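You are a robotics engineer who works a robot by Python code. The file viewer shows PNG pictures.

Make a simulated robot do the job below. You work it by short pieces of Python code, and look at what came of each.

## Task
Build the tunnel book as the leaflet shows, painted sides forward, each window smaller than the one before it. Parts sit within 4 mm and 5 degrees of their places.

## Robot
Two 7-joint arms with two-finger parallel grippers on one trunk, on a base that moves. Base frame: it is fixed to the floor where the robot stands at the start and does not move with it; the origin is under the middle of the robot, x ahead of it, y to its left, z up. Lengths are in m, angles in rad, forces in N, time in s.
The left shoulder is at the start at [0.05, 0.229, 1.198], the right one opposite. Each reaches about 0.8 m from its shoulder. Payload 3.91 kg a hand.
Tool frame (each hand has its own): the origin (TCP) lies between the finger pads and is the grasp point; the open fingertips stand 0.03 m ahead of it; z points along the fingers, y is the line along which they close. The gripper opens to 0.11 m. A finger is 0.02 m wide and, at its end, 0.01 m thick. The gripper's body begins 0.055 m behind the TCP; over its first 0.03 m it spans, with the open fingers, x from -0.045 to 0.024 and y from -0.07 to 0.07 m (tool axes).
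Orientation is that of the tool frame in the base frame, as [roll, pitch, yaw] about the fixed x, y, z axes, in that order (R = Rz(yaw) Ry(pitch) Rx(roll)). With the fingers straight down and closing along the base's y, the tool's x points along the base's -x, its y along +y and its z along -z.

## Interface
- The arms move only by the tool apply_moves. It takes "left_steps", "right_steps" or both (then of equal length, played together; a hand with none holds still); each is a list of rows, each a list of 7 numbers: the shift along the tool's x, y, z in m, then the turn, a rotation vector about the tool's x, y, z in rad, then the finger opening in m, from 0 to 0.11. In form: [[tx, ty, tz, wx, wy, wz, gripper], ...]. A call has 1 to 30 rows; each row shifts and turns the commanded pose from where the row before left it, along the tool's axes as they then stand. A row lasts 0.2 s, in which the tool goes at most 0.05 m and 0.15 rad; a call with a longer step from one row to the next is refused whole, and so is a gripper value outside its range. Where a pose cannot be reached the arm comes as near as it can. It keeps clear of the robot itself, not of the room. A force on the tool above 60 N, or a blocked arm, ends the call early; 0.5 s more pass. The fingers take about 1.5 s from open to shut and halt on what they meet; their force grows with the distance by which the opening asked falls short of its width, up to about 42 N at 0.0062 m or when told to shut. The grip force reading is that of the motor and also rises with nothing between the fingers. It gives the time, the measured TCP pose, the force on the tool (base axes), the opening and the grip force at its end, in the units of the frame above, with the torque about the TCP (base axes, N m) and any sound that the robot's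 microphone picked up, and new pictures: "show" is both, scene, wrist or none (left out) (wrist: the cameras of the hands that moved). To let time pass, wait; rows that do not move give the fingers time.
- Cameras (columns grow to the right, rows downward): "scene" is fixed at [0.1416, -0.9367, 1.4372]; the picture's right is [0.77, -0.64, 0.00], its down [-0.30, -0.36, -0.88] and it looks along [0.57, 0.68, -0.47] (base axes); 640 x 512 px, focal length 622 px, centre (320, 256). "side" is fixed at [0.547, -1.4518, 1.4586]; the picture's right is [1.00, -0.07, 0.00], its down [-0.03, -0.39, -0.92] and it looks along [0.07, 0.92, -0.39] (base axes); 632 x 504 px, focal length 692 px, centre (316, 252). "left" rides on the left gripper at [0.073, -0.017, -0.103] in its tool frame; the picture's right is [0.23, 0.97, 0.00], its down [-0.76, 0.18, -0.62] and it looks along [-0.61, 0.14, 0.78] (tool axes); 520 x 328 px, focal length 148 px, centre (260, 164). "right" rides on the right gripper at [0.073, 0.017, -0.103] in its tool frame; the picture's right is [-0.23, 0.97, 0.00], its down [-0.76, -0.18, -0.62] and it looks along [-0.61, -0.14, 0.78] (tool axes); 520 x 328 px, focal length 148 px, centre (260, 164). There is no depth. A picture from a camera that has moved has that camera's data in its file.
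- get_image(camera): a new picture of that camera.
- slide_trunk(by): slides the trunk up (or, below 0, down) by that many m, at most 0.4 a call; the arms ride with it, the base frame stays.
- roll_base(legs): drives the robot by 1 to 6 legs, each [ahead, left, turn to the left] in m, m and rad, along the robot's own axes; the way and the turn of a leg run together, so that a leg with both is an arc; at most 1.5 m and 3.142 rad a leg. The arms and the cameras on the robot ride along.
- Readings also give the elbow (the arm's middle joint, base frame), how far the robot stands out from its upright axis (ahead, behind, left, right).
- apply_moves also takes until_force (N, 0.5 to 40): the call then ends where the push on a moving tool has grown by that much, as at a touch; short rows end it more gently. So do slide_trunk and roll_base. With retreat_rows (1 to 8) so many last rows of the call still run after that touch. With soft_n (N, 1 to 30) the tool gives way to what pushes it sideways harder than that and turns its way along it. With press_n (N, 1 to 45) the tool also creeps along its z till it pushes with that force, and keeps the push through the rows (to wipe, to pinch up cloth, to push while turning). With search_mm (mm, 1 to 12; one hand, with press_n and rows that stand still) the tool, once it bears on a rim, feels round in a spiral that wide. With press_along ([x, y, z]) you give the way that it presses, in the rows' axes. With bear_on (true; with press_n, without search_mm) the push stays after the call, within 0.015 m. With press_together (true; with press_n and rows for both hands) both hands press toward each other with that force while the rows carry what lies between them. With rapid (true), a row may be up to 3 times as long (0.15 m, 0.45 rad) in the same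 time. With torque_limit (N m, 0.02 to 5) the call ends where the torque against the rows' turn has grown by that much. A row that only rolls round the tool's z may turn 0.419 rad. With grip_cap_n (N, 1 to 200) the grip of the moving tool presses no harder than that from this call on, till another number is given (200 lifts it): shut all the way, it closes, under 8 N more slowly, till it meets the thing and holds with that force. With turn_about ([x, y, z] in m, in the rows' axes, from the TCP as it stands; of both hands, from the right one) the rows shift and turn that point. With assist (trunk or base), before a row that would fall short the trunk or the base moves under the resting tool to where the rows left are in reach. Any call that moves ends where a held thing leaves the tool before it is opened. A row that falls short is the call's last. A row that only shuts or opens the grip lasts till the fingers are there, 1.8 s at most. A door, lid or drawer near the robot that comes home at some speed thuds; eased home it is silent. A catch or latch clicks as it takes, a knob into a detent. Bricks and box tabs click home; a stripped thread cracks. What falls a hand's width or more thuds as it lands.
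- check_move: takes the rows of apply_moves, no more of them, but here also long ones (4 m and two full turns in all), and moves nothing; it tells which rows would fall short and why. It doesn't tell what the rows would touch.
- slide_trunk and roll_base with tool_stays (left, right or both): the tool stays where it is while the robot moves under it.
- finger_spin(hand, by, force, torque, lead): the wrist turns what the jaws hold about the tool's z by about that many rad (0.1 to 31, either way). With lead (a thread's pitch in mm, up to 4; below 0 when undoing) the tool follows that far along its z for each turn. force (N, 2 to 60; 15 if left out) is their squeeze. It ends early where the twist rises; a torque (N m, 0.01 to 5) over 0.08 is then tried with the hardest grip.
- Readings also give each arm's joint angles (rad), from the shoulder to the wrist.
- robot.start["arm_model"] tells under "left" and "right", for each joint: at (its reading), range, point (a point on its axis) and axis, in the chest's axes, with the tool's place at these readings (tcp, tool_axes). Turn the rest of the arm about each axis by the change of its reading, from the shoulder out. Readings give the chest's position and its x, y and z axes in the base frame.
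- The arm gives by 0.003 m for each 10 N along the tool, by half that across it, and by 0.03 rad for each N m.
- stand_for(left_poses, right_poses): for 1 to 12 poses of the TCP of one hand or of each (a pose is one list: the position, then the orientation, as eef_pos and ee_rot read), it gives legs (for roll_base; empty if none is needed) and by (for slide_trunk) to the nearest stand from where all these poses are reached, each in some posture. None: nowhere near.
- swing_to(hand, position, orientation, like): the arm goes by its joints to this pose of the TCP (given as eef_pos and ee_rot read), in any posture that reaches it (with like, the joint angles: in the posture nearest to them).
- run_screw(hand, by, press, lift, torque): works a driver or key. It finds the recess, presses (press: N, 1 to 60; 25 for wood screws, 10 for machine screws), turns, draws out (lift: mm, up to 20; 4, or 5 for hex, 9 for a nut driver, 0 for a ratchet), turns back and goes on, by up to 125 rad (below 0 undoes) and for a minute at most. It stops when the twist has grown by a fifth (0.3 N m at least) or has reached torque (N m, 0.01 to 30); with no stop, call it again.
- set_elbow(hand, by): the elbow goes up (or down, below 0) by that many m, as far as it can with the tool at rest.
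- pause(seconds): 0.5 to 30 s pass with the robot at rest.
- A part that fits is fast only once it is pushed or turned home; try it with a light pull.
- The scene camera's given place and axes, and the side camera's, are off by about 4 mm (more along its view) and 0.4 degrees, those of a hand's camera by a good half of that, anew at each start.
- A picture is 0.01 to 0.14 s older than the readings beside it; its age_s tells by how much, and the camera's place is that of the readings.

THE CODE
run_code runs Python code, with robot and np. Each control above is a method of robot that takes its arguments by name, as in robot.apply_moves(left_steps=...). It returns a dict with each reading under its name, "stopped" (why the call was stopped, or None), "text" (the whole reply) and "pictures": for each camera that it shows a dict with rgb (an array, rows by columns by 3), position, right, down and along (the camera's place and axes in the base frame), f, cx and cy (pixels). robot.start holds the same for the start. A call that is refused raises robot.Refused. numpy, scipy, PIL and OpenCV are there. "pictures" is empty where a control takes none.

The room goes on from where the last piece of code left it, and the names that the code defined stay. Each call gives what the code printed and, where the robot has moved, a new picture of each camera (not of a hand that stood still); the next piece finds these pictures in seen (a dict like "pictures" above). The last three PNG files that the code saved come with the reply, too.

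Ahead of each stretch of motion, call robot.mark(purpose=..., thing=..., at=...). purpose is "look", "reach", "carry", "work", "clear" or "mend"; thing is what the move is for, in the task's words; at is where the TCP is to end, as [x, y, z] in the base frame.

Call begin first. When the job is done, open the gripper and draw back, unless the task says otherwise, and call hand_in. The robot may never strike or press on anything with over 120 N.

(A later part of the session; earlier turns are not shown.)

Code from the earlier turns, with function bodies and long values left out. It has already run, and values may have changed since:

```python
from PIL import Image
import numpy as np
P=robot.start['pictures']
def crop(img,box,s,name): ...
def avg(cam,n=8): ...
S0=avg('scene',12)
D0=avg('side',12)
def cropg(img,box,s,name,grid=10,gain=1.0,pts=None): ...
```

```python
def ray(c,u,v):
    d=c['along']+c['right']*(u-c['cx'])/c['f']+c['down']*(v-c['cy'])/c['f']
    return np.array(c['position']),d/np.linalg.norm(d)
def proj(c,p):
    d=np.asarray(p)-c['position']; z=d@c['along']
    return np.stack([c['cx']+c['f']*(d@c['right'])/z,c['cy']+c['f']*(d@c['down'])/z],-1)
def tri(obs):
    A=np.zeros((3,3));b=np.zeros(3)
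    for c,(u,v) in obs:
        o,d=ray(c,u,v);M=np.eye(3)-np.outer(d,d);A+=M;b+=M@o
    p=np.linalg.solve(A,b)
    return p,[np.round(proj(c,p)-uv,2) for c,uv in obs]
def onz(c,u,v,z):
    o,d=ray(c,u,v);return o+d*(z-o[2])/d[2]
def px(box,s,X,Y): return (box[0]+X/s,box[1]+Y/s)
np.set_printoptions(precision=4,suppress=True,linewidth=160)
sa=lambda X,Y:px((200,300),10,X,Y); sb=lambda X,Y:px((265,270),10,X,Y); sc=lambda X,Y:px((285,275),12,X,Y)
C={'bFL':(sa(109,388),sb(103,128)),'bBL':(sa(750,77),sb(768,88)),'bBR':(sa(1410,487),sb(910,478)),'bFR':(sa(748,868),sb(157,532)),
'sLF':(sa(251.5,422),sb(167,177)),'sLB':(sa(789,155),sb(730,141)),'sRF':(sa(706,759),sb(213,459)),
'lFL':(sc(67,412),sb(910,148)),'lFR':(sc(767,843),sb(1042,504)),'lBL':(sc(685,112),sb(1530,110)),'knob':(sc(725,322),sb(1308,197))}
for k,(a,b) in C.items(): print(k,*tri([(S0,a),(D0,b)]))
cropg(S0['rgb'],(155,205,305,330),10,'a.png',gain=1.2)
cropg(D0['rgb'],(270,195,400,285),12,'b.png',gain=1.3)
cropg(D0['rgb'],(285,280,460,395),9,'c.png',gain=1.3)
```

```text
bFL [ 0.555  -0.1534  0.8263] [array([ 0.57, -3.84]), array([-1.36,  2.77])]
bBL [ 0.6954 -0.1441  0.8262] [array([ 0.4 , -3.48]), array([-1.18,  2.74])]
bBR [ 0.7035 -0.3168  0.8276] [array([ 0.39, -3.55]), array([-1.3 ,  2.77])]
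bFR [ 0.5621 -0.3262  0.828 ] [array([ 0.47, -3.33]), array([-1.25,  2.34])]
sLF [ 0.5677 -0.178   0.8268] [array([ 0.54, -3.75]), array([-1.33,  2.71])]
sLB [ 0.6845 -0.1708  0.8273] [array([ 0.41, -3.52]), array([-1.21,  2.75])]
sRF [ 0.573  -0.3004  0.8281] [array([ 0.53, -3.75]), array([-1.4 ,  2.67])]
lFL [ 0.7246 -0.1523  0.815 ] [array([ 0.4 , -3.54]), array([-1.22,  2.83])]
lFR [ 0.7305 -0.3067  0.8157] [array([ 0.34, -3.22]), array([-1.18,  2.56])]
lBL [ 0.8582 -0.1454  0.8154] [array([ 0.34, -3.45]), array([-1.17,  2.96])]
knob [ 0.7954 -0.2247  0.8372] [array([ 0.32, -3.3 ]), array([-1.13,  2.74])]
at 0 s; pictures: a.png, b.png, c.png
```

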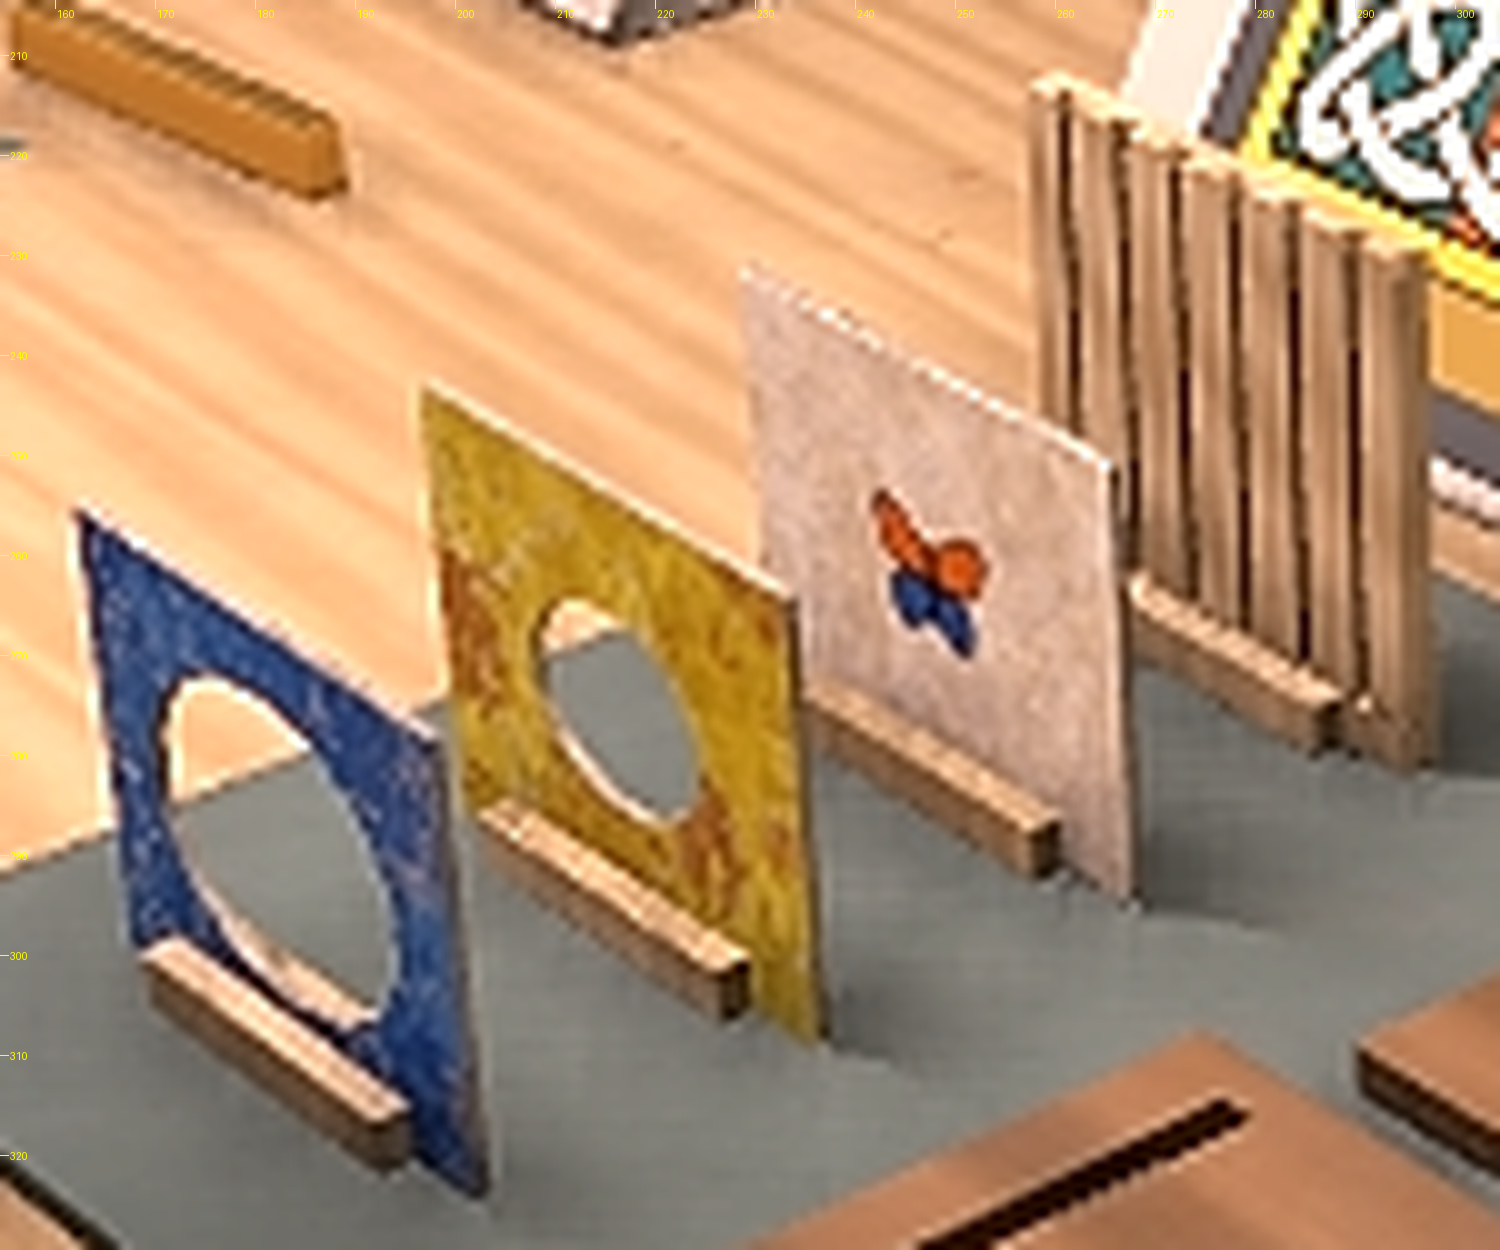

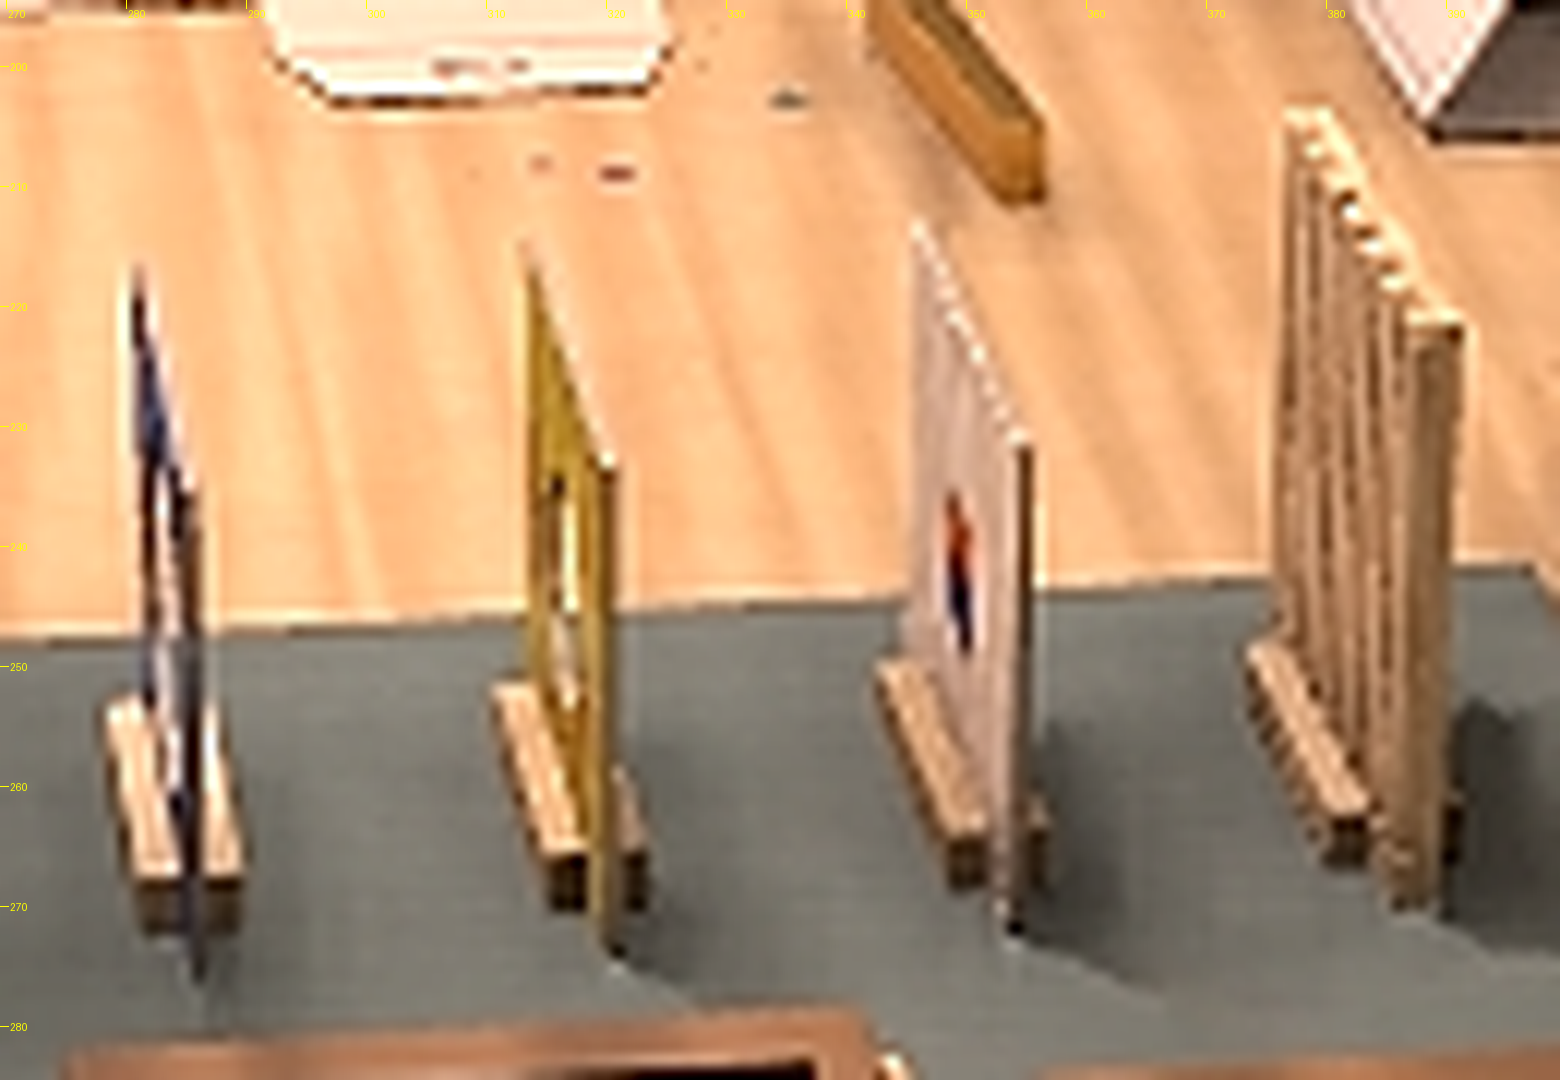

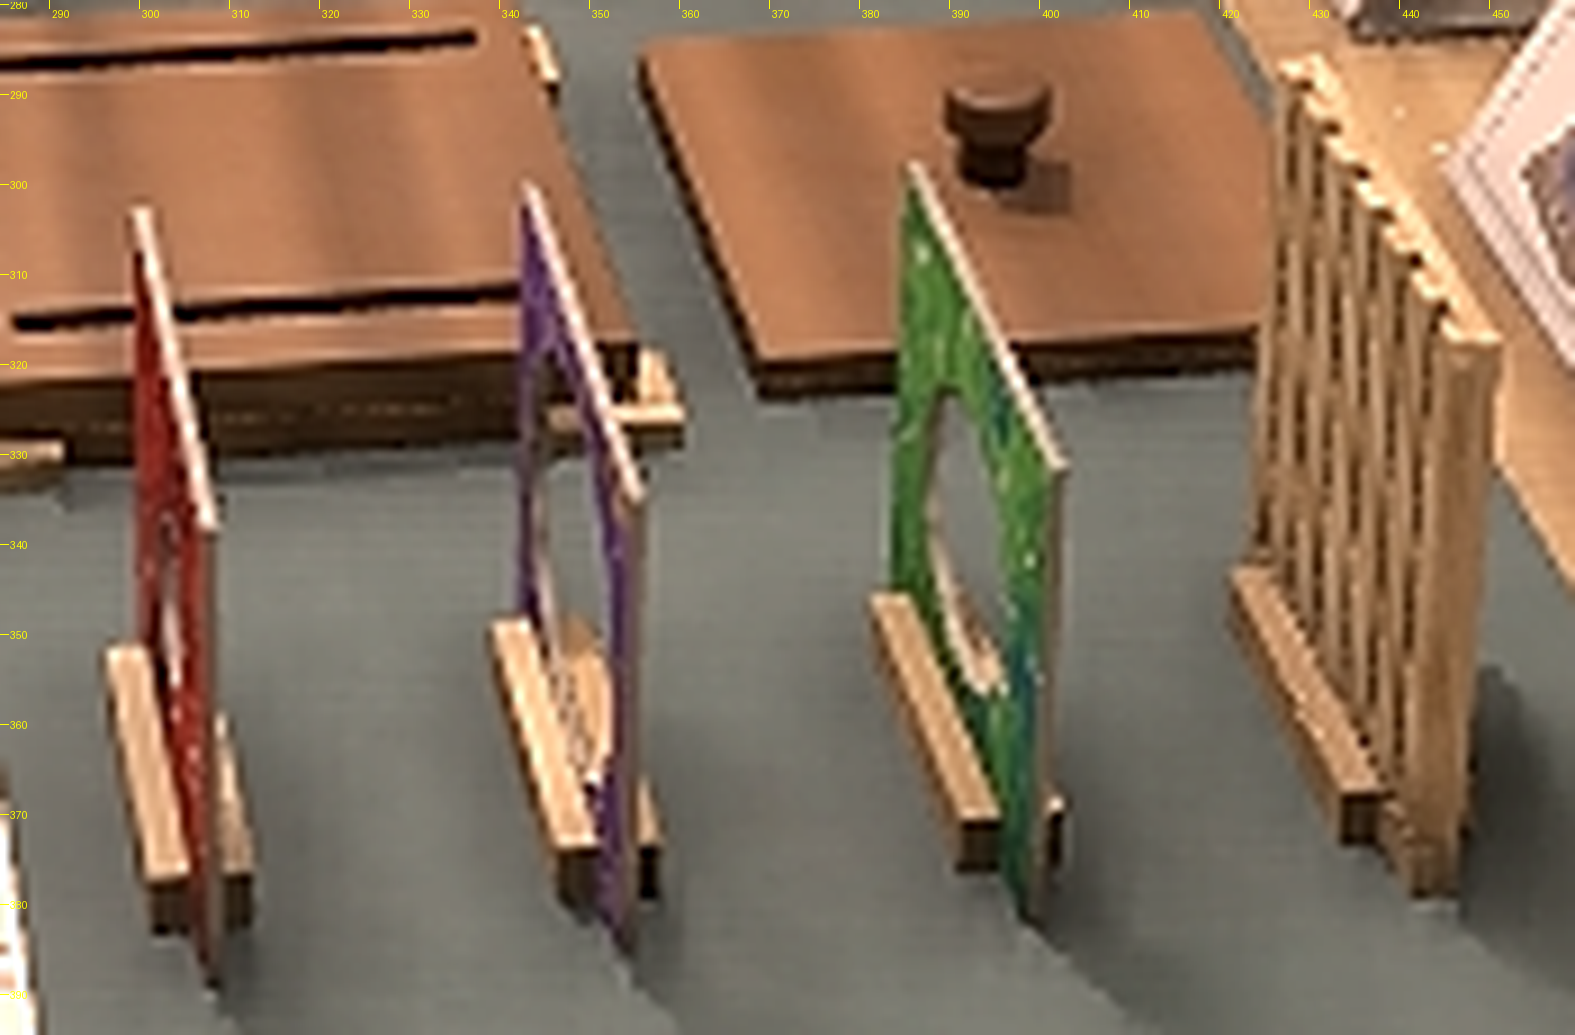

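```python
cropg(S0['rgb'],(310,285,495,465),8,'a.png',gain=1.2)
cropg(S0['rgb'],(0,130,130,340),6,'b.png',gain=1.6)
cropg(D0['rgb'],(70,30,260,210),7,'c.png',gain=1.6)
```

```text
at 0 s; pictures: a.png, b.png, c.png
```

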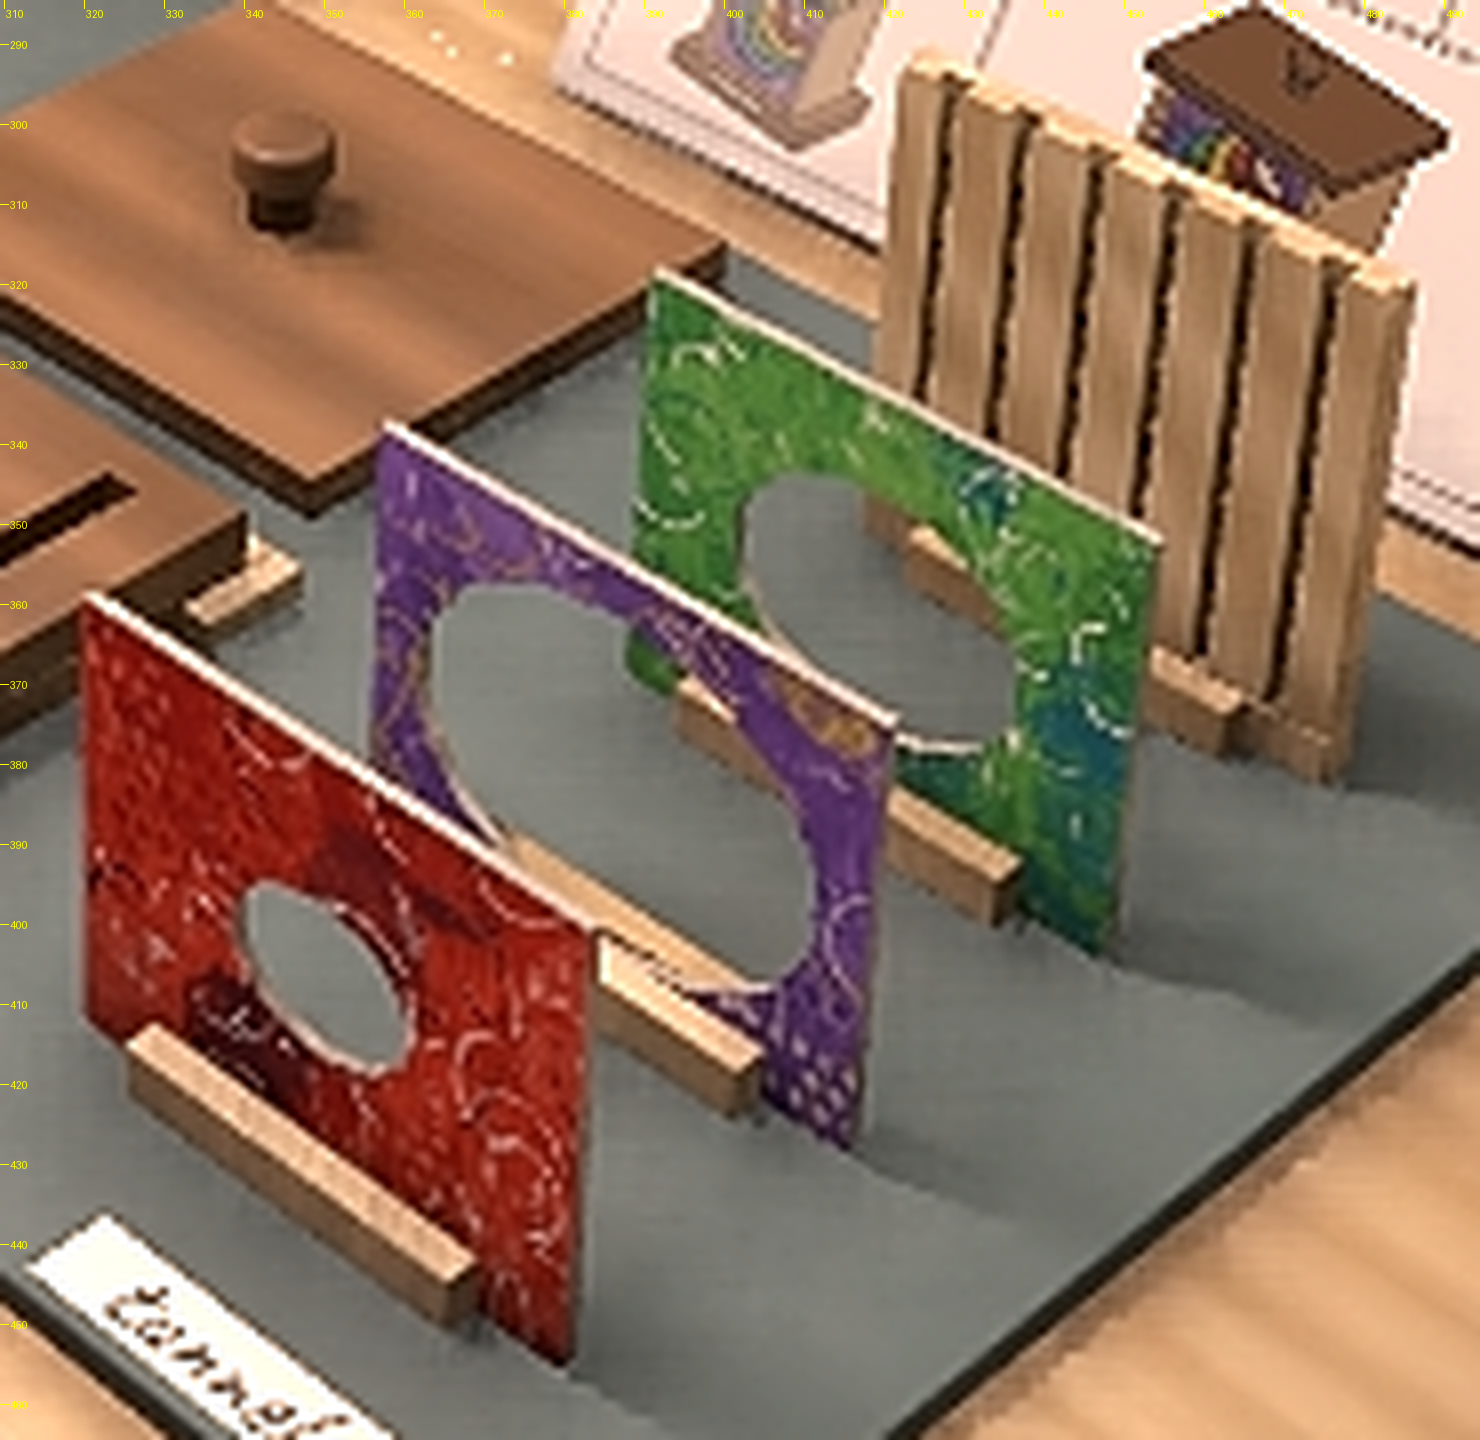

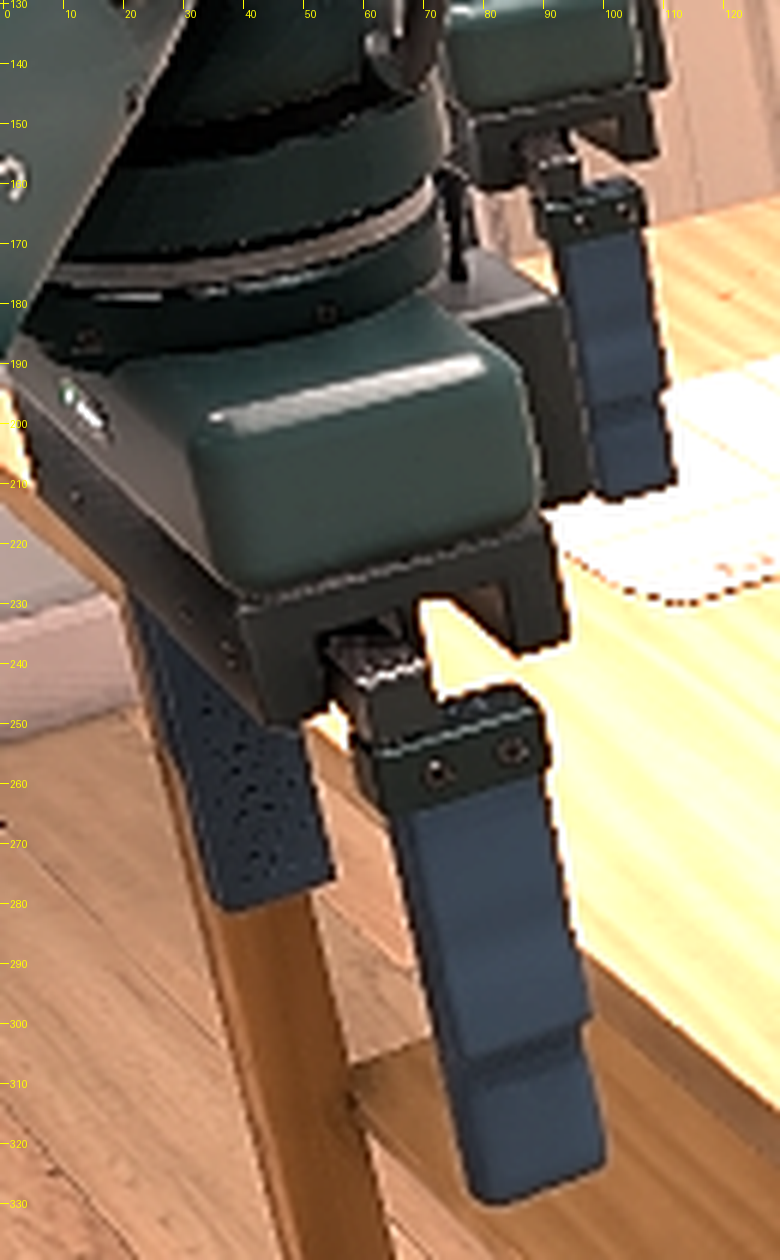

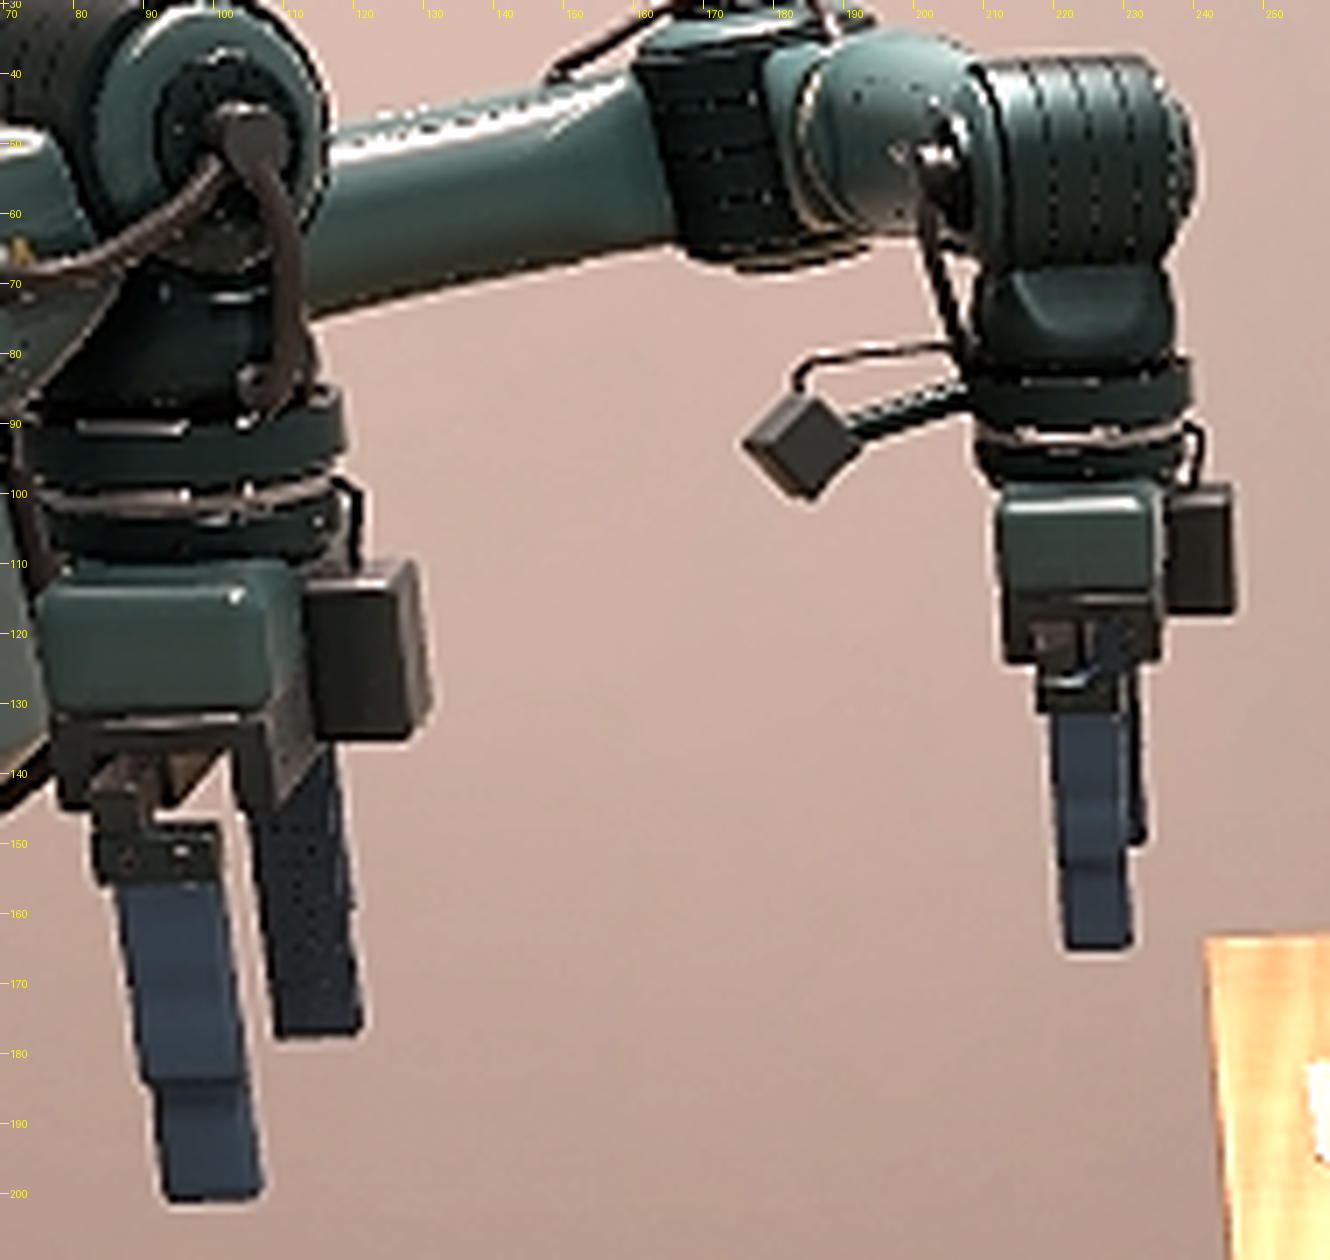

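```python
from scipy.spatial.transform import Rotation as Rot
from scipy.optimize import least_squares
def Rof(rpy): return Rot.from_euler('xyz',rpy).as_matrix()
def Rz(a): return Rot.from_rotvec([0,0,a]).as_matrix()
st=robot.start
L0=avg('left',8); R0=avg('right',8)
def adj(c,d):
    R=Rot.from_rotvec(d[3:6]).as_matrix(); c=dict(c)
    c['position']=np.array(c['position'])+d[:3]
    for k in('right','down','along'): c[k]=R@c[k]
    return c
# parameters: name:(init, prior sigma)
PAR=dict(bx=(0.63,1),by=(-0.235,1),th=(0.055,1),z0=(0.807,1),bL=(0.14,1),bW=(0.172,1),bH=(0.02,1),sy=(0.061,1),sL=(0.117,1),sW=(0.01,1),sx=(0,0.002),
 pW=(0.122,1),pH=(0.09,1),pT=(0.003,0.0005),wL=(0.116,1),wH=(0.10,1),wT=(0.009,1),lL=(0.134,1),lW=(0.155,1),lH=(0.008,1),kH=(0.022,1),mth=(0.055,1))
OBJ=dict(blue=(0.58,0.0),yellow=(0.66,0.0),fly=(0.74,0.0),wl=(0.82,0),red=(0.59,-0.47),purple=(0.67,-0.47),green=(0.75,-0.46),wr=(0.83,-0.46),lid=(0.795,-0.225))
for k,(x,y) in OBJ.items():
    PAR[k+'_x']=(x,1);PAR[k+'_y']=(y,1);PAR[k+'_t']=(0,0.005)
for c in('S','D'):
    for i in range(6): PAR[f'{c}{i}']=(0,0.004 if i<3 else 0.006)
for c in('L','R'):
    for i in range(6): PAR[f'{c}{i}']=(0,0.0022 if i<3 else 0.0035)
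def B(q,x,y,z): return np.array([q['bx'],q['by'],q['z0']])+Rz(q['th'])@np.array([x,y,z])
def O(q,k,x,y,z): return np.array([q[k+'_x'],q[k+'_y'],q['z0']])+Rz(q['mth']+q[k+'_t'])@np.array([x,y,z])
OBS=[]
def ob(cam,f,uv,s=0.5): OBS.append((cam,f,np.array(uv,float),s))
def bc(a,b): return lambda q:B(q,a*q['bL']/2,b*q['bW']/2,q['bH'])
def sl(side,a,b): return lambda q:B(q,q['sx']+a*q['sL']/2,side*q['sy']+b*q['sW']/2,q['bH'])
def pn(k,a,b,c): return lambda q:O(q,k,a*q['pT']/2,b*q['pW']/2,c*q['pH'])
def wl(k,a,b,c): return lambda q:O(q,k,a*q['wT']/2,b*q['wL']/2,c*q['wH'])
def ld(a,b,c=1): return lambda q:O(q,'lid',a*q['lL']/2,b*q['lW']/2,c*q['lH'])
for k,(a,b) in dict(bFL=(-1,1),bBL=(1,1),bBR=(1,-1),bFR=(-1,-1)).items():
    ob('S',bc(a,b),C[k][0]);ob('D',bc(a,b),C[k][1])
for side,pts in((1,[(238,410),(265,434),(803,165),(775,145)]),(-1,[(688,745),(724,773),(1273,463),(1236,438)])):
    for (a,b),p in zip([(-1,1),(-1,-1),(1,-1),(1,1)],pts): ob('S',sl(side,a,b),sa(*p),0.4)
ob('D',sl(1,-1,0),sb(167,177),.3);ob('D',sl(1,1,0),sb(730,141),.3);ob('D',sl(-1,-1,0),sb(213,459),.3)
for k,(a,b) in dict(lFL=(-1,1),lFR=(-1,-1),lBL=(1,1)).items():
    ob('S',ld(a,b),C[k][0]);ob('D',ld(a,b),C[k][1])
ob('S',ld(1,-1),sc(1392,482));ob('S',ld(-1,-1,0),sc(767,900));ob('D',ld(-1,-1,0),sb(1042,545))
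kn=lambda q:O(q,'lid',0,0,q['lH']+q['kH'])
ob('S',kn,C['knob'][0]);ob('D',kn,C['knob'][1])
s1=lambda X,Y:px((155,205),10,X,Y); d1=lambda X,Y:px((270,195),12,X,Y); d2=lambda X,Y:px((285,280),9,X,Y); s2=lambda X,Y:px((310,285),8,X,Y)
for k,p in dict(blue=[(74,508),(435,742),(478,1198)],yellow=[(421,385),(785,603),(818,1047)],fly=[(740,270),(1103,471),(1128,905)]).items():
    for (b,c),uv in zip([(1,1),(-1,1),(-1,0)],p): ob('S',pn(k,-1,b,c),s1(*uv))
for k,p in dict(blue=[(137,258),(191,488),(197,982)],yellow=[(527,240),(608,465),(613,957)],fly=[(918,222),(1021,442),(1014,937)]).items():
    for (b,c),uv in zip([(1,1),(-1,1),(-1,0)],p): ob('D',pn(k,0,b,c),d1(*uv))
for k,p in dict(red=[(142,208),(209,527),(210,987)],purple=[(529,183),(637,497),(626,955)],green=[(914,162),(1060,466),(1032,922)]).items():
    for (b,c),uv in zip([(1,1),(-1,1),(-1,0)],p): ob('D',pn(k,0,b,c),d2(*uv))
for k,p in dict(red=[(88,595),(590,930),(565,1368),(82,1020)],purple=[(386,424),(892,722),(850,1150)],green=[(657,269),(1157,543),(1103,957),(625,668)]).items():
    for (a,b,c),uv in zip([(0,1,1),(0,-1,1),(-1,-1,0),(-1,1,0)],p): ob('S',pn(k,a,b,c),s2(*uv))
WC=[(-1,1,1),(1,1,1),(-1,-1,1),(1,-1,1),(-1,-1,0),(1,-1,0)]
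for cam,k,f,p in[('S','wl',s1,[(1031,88),(1060,72),(1397,262),(1428,247),(1407,772),(1437,760)]),('D','wl',d1,[(1283,108),(1328,105),(1409,325),(1464,322),(1391,910),(1440,908)]),
  ('D','wr',d2,[(1280,62),(1315,58),(1447,343),(1500,340),(1412,898),(1458,895)]),('S','wr',s2,[(900,66),(925,48),(1385,298),(1416,283),(1322,785),(1347,770)])]:
    for abc,uv in zip(WC,p): ob(cam,wl(k,*abc),f(*uv))
def tp(r,h,v):
    p=np.array(r[h+'_eef_pos'])+Rof(r[h+'_ee_rot'])@np.array(v); return lambda q:p
d3=lambda X,Y:px((70,30),7,X,Y); s3=lambda X,Y:px((0,130),6,X,Y)
ob('D',tp(st,'right',[0,-0.065,0.03]),d3(210,1201),0.7);ob('D',tp(st,'right',[0,0.055,0.03]),d3(317,1038),0.7);ob('D',tp(st,'left',[0,-0.065,0.03]),d3(1097,950),0.7)
ob('S',tp(st,'right',[0,-0.065,0.03]),s3(546,1189),1);ob('S',tp(st,'right',[0,0.055,0.03]),s3(281,898),1);ob('S',tp(st,'left',[0,-0.065,0.03]),s3(642,497),0.7)
CAM={'S':S0,'D':D0}
def camq(q,name):
    c=CAM[name]; k=name[0]; d=np.array([q[f'{k}{i}'] for i in range(6)])
    if k in'LR':
        M=np.stack([c['right'],c['down'],c['along']],1); d=np.r_[M@d[:3],M@d[3:]]
    return adj(c,d)
Q={k:v[0] for k,v in PAR.items()}
def solve(verbose=True):
    global Q,SIG
    names=list(PAR); x0=np.array([Q.get(k,PAR[k][0]) for k in names]); m=np.array([PAR[k][0] for k in names]); sg=np.array([PAR[k][1] for k in names])
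    def res(x):
        q=dict(zip(names,x)); cs={n:camq(q,n) for n in CAM}
        r=[((proj(cs[c],f(q))-uv)/s).ravel() for c,f,uv,s in OBS]
        return np.r_[np.concatenate(r),(x-m)/sg]
    o=least_squares(res,x0,x_scale=0.001,loss='soft_l1',f_scale=2)
    Q=dict(zip(names,o.x)); SIG=dict(zip(names,np.sqrt(np.diag(np.linalg.inv(o.jac.T@o.jac)))))
    if verbose:
        print('cost',o.cost,len(OBS))
        print('; '.join(f'{k} {Q[k]:.4f}±{SIG[k]*1000:.1f}' for k in names))
        for i,(c,f,uv,s) in enumerate(OBS):
            e=proj(camq(Q,c),f(Q))-uv
            if np.abs(e).max()>2*s: print(i,c,uv,e)
solve()
cropg(L0['rgb'],(0,55,290,215),5,'a.png',gain=1.3)
cropg(R0['rgb'],(200,110,430,210),6,'b.png',gain=1.3)
```

```text
cost 24.029211105127573 98
bx 0.6275±1.4; by -0.2467±2.5; th 0.0466±3.3; z0 0.8108±2.0; bL 0.1394±0.9; bW 0.1695±1.2; bH 0.0206±0.7; sy 0.0601±0.4; sL 0.1161±0.6; sW 0.0087±0.6; sx 0.0001±0.4; pW 0.1180±0.6; pH 0.0952±0.5; pT 0.0029±0.4; wL 0.1145±0.8; wH 0.1141±0.6; wT 0.0085±0.5; lL 0.1331±1.0; lW 0.1514±1.2; lH 0.0096±0.7; kH 0.0222±0.9; mth 0.0466±3.8; blue_x 0.5777±1.3; blue_y -0.0356±3.2; blue_t 0.0009±4.3; yellow_x 0.6520±1.5; yellow_y -0.0327±3.3; yellow_t 0.0005±4.3; fly_x 0.7261±1.8; fly_y -0.0290±3.4; fly_t -0.0020±4.5; wl_x 0.8010±2.0; wl_y -0.0261±3.5; wl_t -0.0001±4.1; red_x 0.5974±1.3; red_y -0.4622±2.1; red_t -0.0001±4.0; purple_x 0.6725±1.6; purple_y -0.4587±2.2; purple_t 0.0009±4.1; green_x 0.7470±1.8; green_y -0.4553±2.3; green_t -0.0005±4.1; wr_x 0.8207±2.1; wr_y -0.4529±2.4; wr_t 0.0020±4.1; lid_x 0.7911±2.0; lid_y -0.2401±2.8; lid_t -0.0016±3.9; S0 -0.0008±1.6; S1 -0.0022±2.3; S2 0.0051±1.8; S3 0.0020±1.6; S4 0.0018±2.0; S5 -0.0086±2.1; D0 -0.0006±2.7; D1 0.0000±3.1; D2 -0.0028±2.2; D3 -0.0027±1.4; D4 0.0067±1.9; D5 -0.0012±2.1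; L0 0.0000±2.2; L1 0.0000±2.2; L2 0.0000±2.2; L3 0.0000±3.5; L4 0.0000±3.5; L5 0.0000±3.5; R0 0.0000±2.2; R1 0.0000±2.2; R2 0.0000±2.2; R3 0.0000±3.5; R4 0.0000±3.5; R5 0.0000±3.5
at 0 s; pictures: a.png, b.png
```

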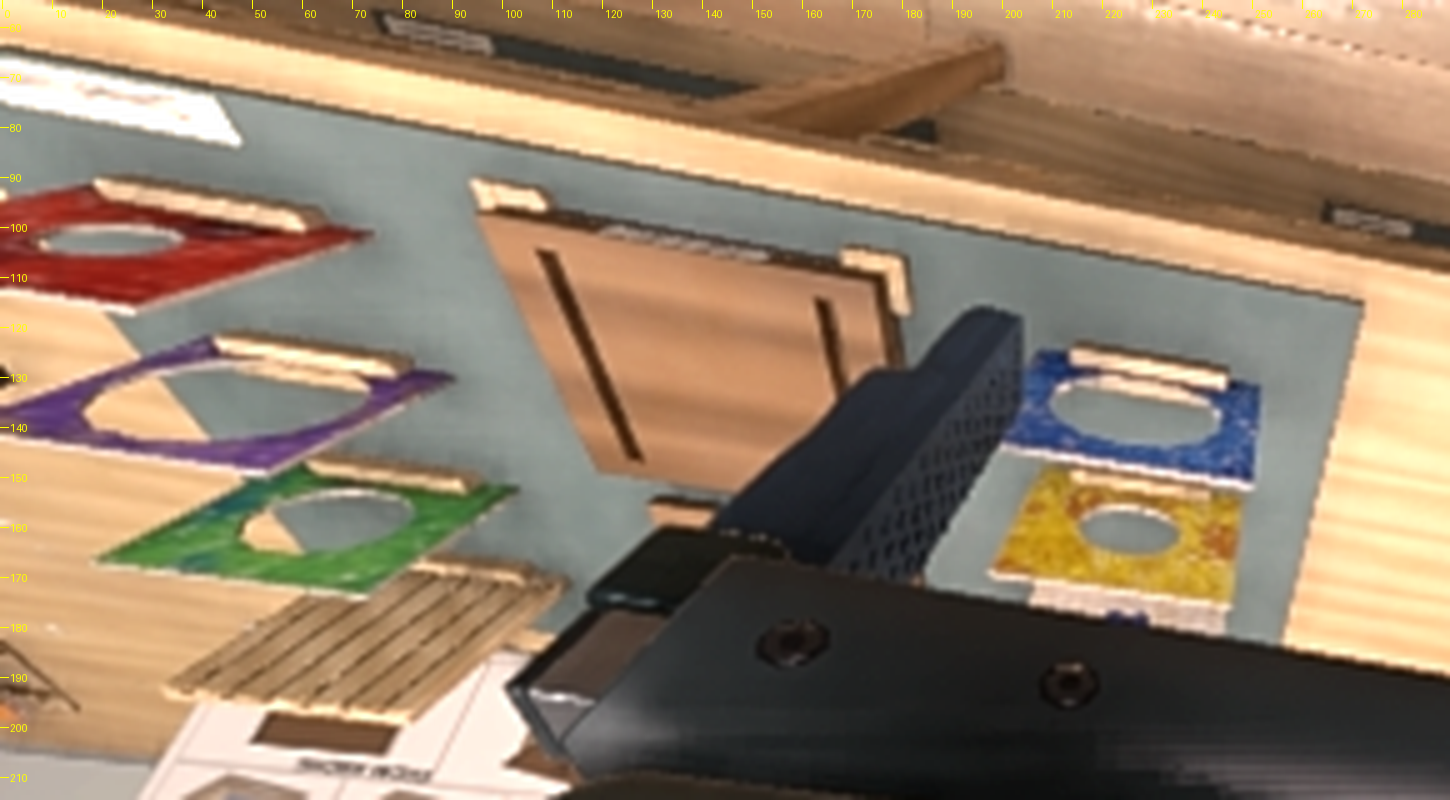

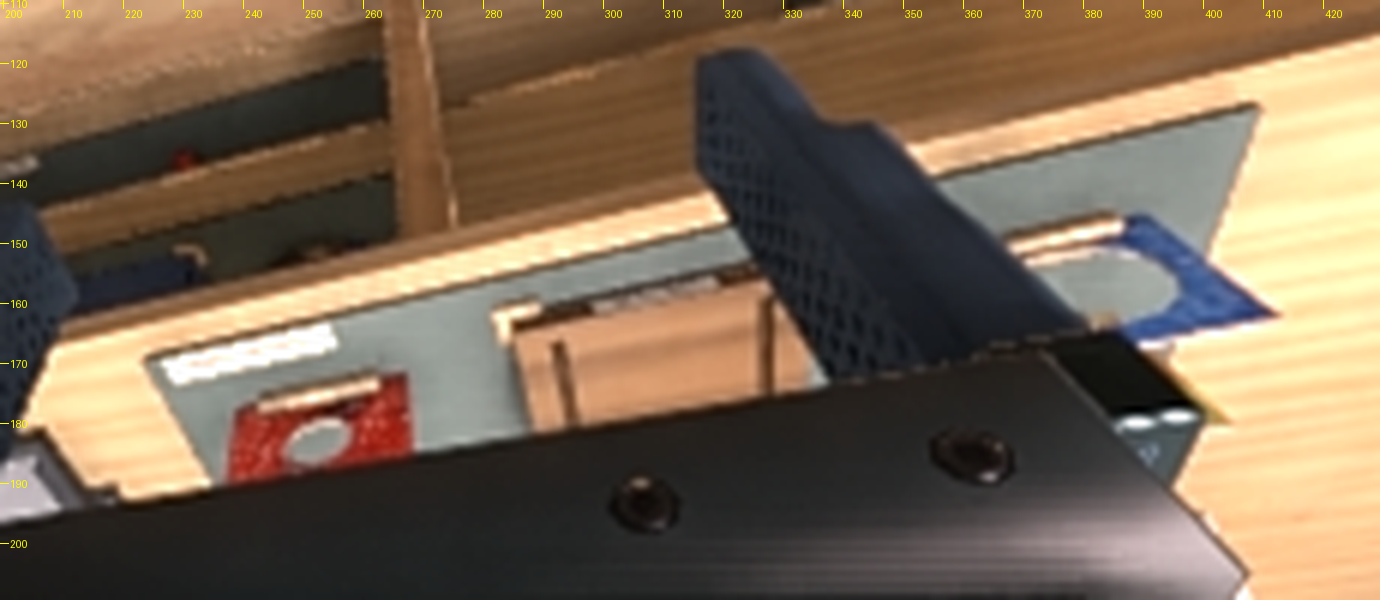

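```python
CAM['L0']=L0;CAM['R0']=R0
l0=lambda X,Y:px((0,55),5,X,Y); r0=lambda X,Y:px((200,110),6,X,Y)
for f,uv in [(bc(-1,-1),(478,215)),(bc(1,-1),(595,471)),(bc(-1,1),(873,281)),(sl(-1,-1,0),(545,251)),(sl(-1,1,0),(635,461)),(sl(1,-1,0),(821,298)),
 (pn('red',-1,1,0),(377,236)),(pn('red',0,1,1),(135,314)),(pn('purple',-1,1,0),(457,378)),(pn('purple',0,1,1),(268,470)),(pn('purple',-1,-1,0),(208,337)),
 (pn('green',-1,1,0),(520,489)),(pn('green',0,1,1),(365,596)),(pn('green',0,-1,1),(93,561)),(pn('green',-1,-1,0),(302,462)),
 (wl('wr',-1,1,1),(410,715)),(wl('wr',-1,-1,1),(165,688)),(wl('wr',-1,1,0),(570,580)),
 (pn('blue',0,1,1),(1255,486)),(pn('blue',-1,1,0),(1262,384)),(pn('blue',-1,-1,0),(1037,350)),(pn('yellow',0,1,1),(1231,606)),(pn('yellow',0,-1,1),(990,573))]: ob('L0',f,l0(*uv),0.5)
for f,uv in [(bc(-1,-1),(513,334)),(sl(-1,-1,0),(558,341)),(sl(1,-1,0),(767,297)),(pn('red',-1,1,0),(407,372)),(pn('red',-1,-1,0),(235,408)),(pn('blue',-1,1,0),(1146,213)),(pn('blue',0,1,1),(1280,314)),(pn('yellow',0,1,1),(1232,422))]: ob('R0',f,r0(*uv),0.5)
solve()
for k in OBJ: print(k, Rz(-Q['th'])@(O(Q,k,0,0,0)-B(Q,0,0,0)))
cropg(L0['rgb'],(130,100,390,220),6,'a.png',gain=1.6)
cropg(R0['rgb'],(130,100,390,220),6,'b.png',gain=1.6)
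```

```text
cost 44.52159813480514 129
bx 0.6284±1.1; by -0.2437±1.5; th 0.0460±2.8; z0 0.8093±1.4; bL 0.1394±0.8; bW 0.1699±0.9; bH 0.0208±0.4; sy 0.0604±0.3; sL 0.1162±0.5; sW 0.0087±0.6; sx 0.0001±0.4; pW 0.1183±0.5; pH 0.0954±0.4; pT 0.0027±0.4; wL 0.1154±0.7; wH 0.1139±0.5; wT 0.0084±0.4; lL 0.1335±1.0; lW 0.1520±1.2; lH 0.0096±0.7; kH 0.0223±0.9; mth 0.0462±3.3; blue_x 0.5786±1.1; blue_y -0.0312±1.9; blue_t 0.0021±4.2; yellow_x 0.6532±1.2; yellow_y -0.0282±1.9; yellow_t 0.0009±4.2; fly_x 0.7274±1.4; fly_y -0.0247±2.1; fly_t -0.0019±4.5; wl_x 0.8029±1.6; wl_y -0.0211±2.2; wl_t -0.0007±4.1; red_x 0.5984±1.1; red_y -0.4600±1.4; red_t -0.0008±3.8; purple_x 0.6734±1.2; purple_y -0.4565±1.5; purple_t 0.0017±4.0; green_x 0.7480±1.4; green_y -0.4531±1.5; green_t 0.0005±3.9; wr_x 0.8227±1.6; wr_y -0.4495±1.6; wr_t -0.0004±3.9; lid_x 0.7926±1.6; lid_y -0.2366±1.9; lid_t -0.0014±3.9; S0 0.0001±1.5; S1 -0.0021±2.1; S2 0.0036±1.7; S3 0.0036±1.3; S4 0.0016±1.8; S5 -0.0073±1.8; D0 -0.0006±2.4; D1 -0.0009±2.9; D2 -0.0031±2.0; D3 -0.0022±1.2; D4 0.0061±1.7; D5 -0.0015±1.8; L0 -0.0012±1.7; L1 -0.0005±1.3; L2 0.0003±1.3; L3 0.0018±2.5; L4 -0.0011±2.3; L5 -0.0015±1.9; R0 -0.0008±1.7; R1 -0.0009±1.6; R2 -0.0008±1.6; R3 0.0024±2.9; R4 0.0002±2.6; R5 0.0034±2.6
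98 L0 [95.6 98. ] [-1.0493 -0.3241]
107 L0 [ 53.6 149. ] [-0.042   1.0443]
blue [-0.04    0.2145  0.    ]
yellow [0.0346 0.2141 0.    ]
fly [0.109  0.2142 0.    ]
wl [0.1845 0.2143 0.    ]
red [-0.0399 -0.2147  0.    ]
purple [ 0.0351 -0.2146  0.    ]
green [ 0.1098 -0.2146  0.    ]
wr [ 0.1846 -0.2146  0.    ]
lid [ 0.1643 -0.0005  0.    ]
at 0 s; pictures: a.png, b.png
```

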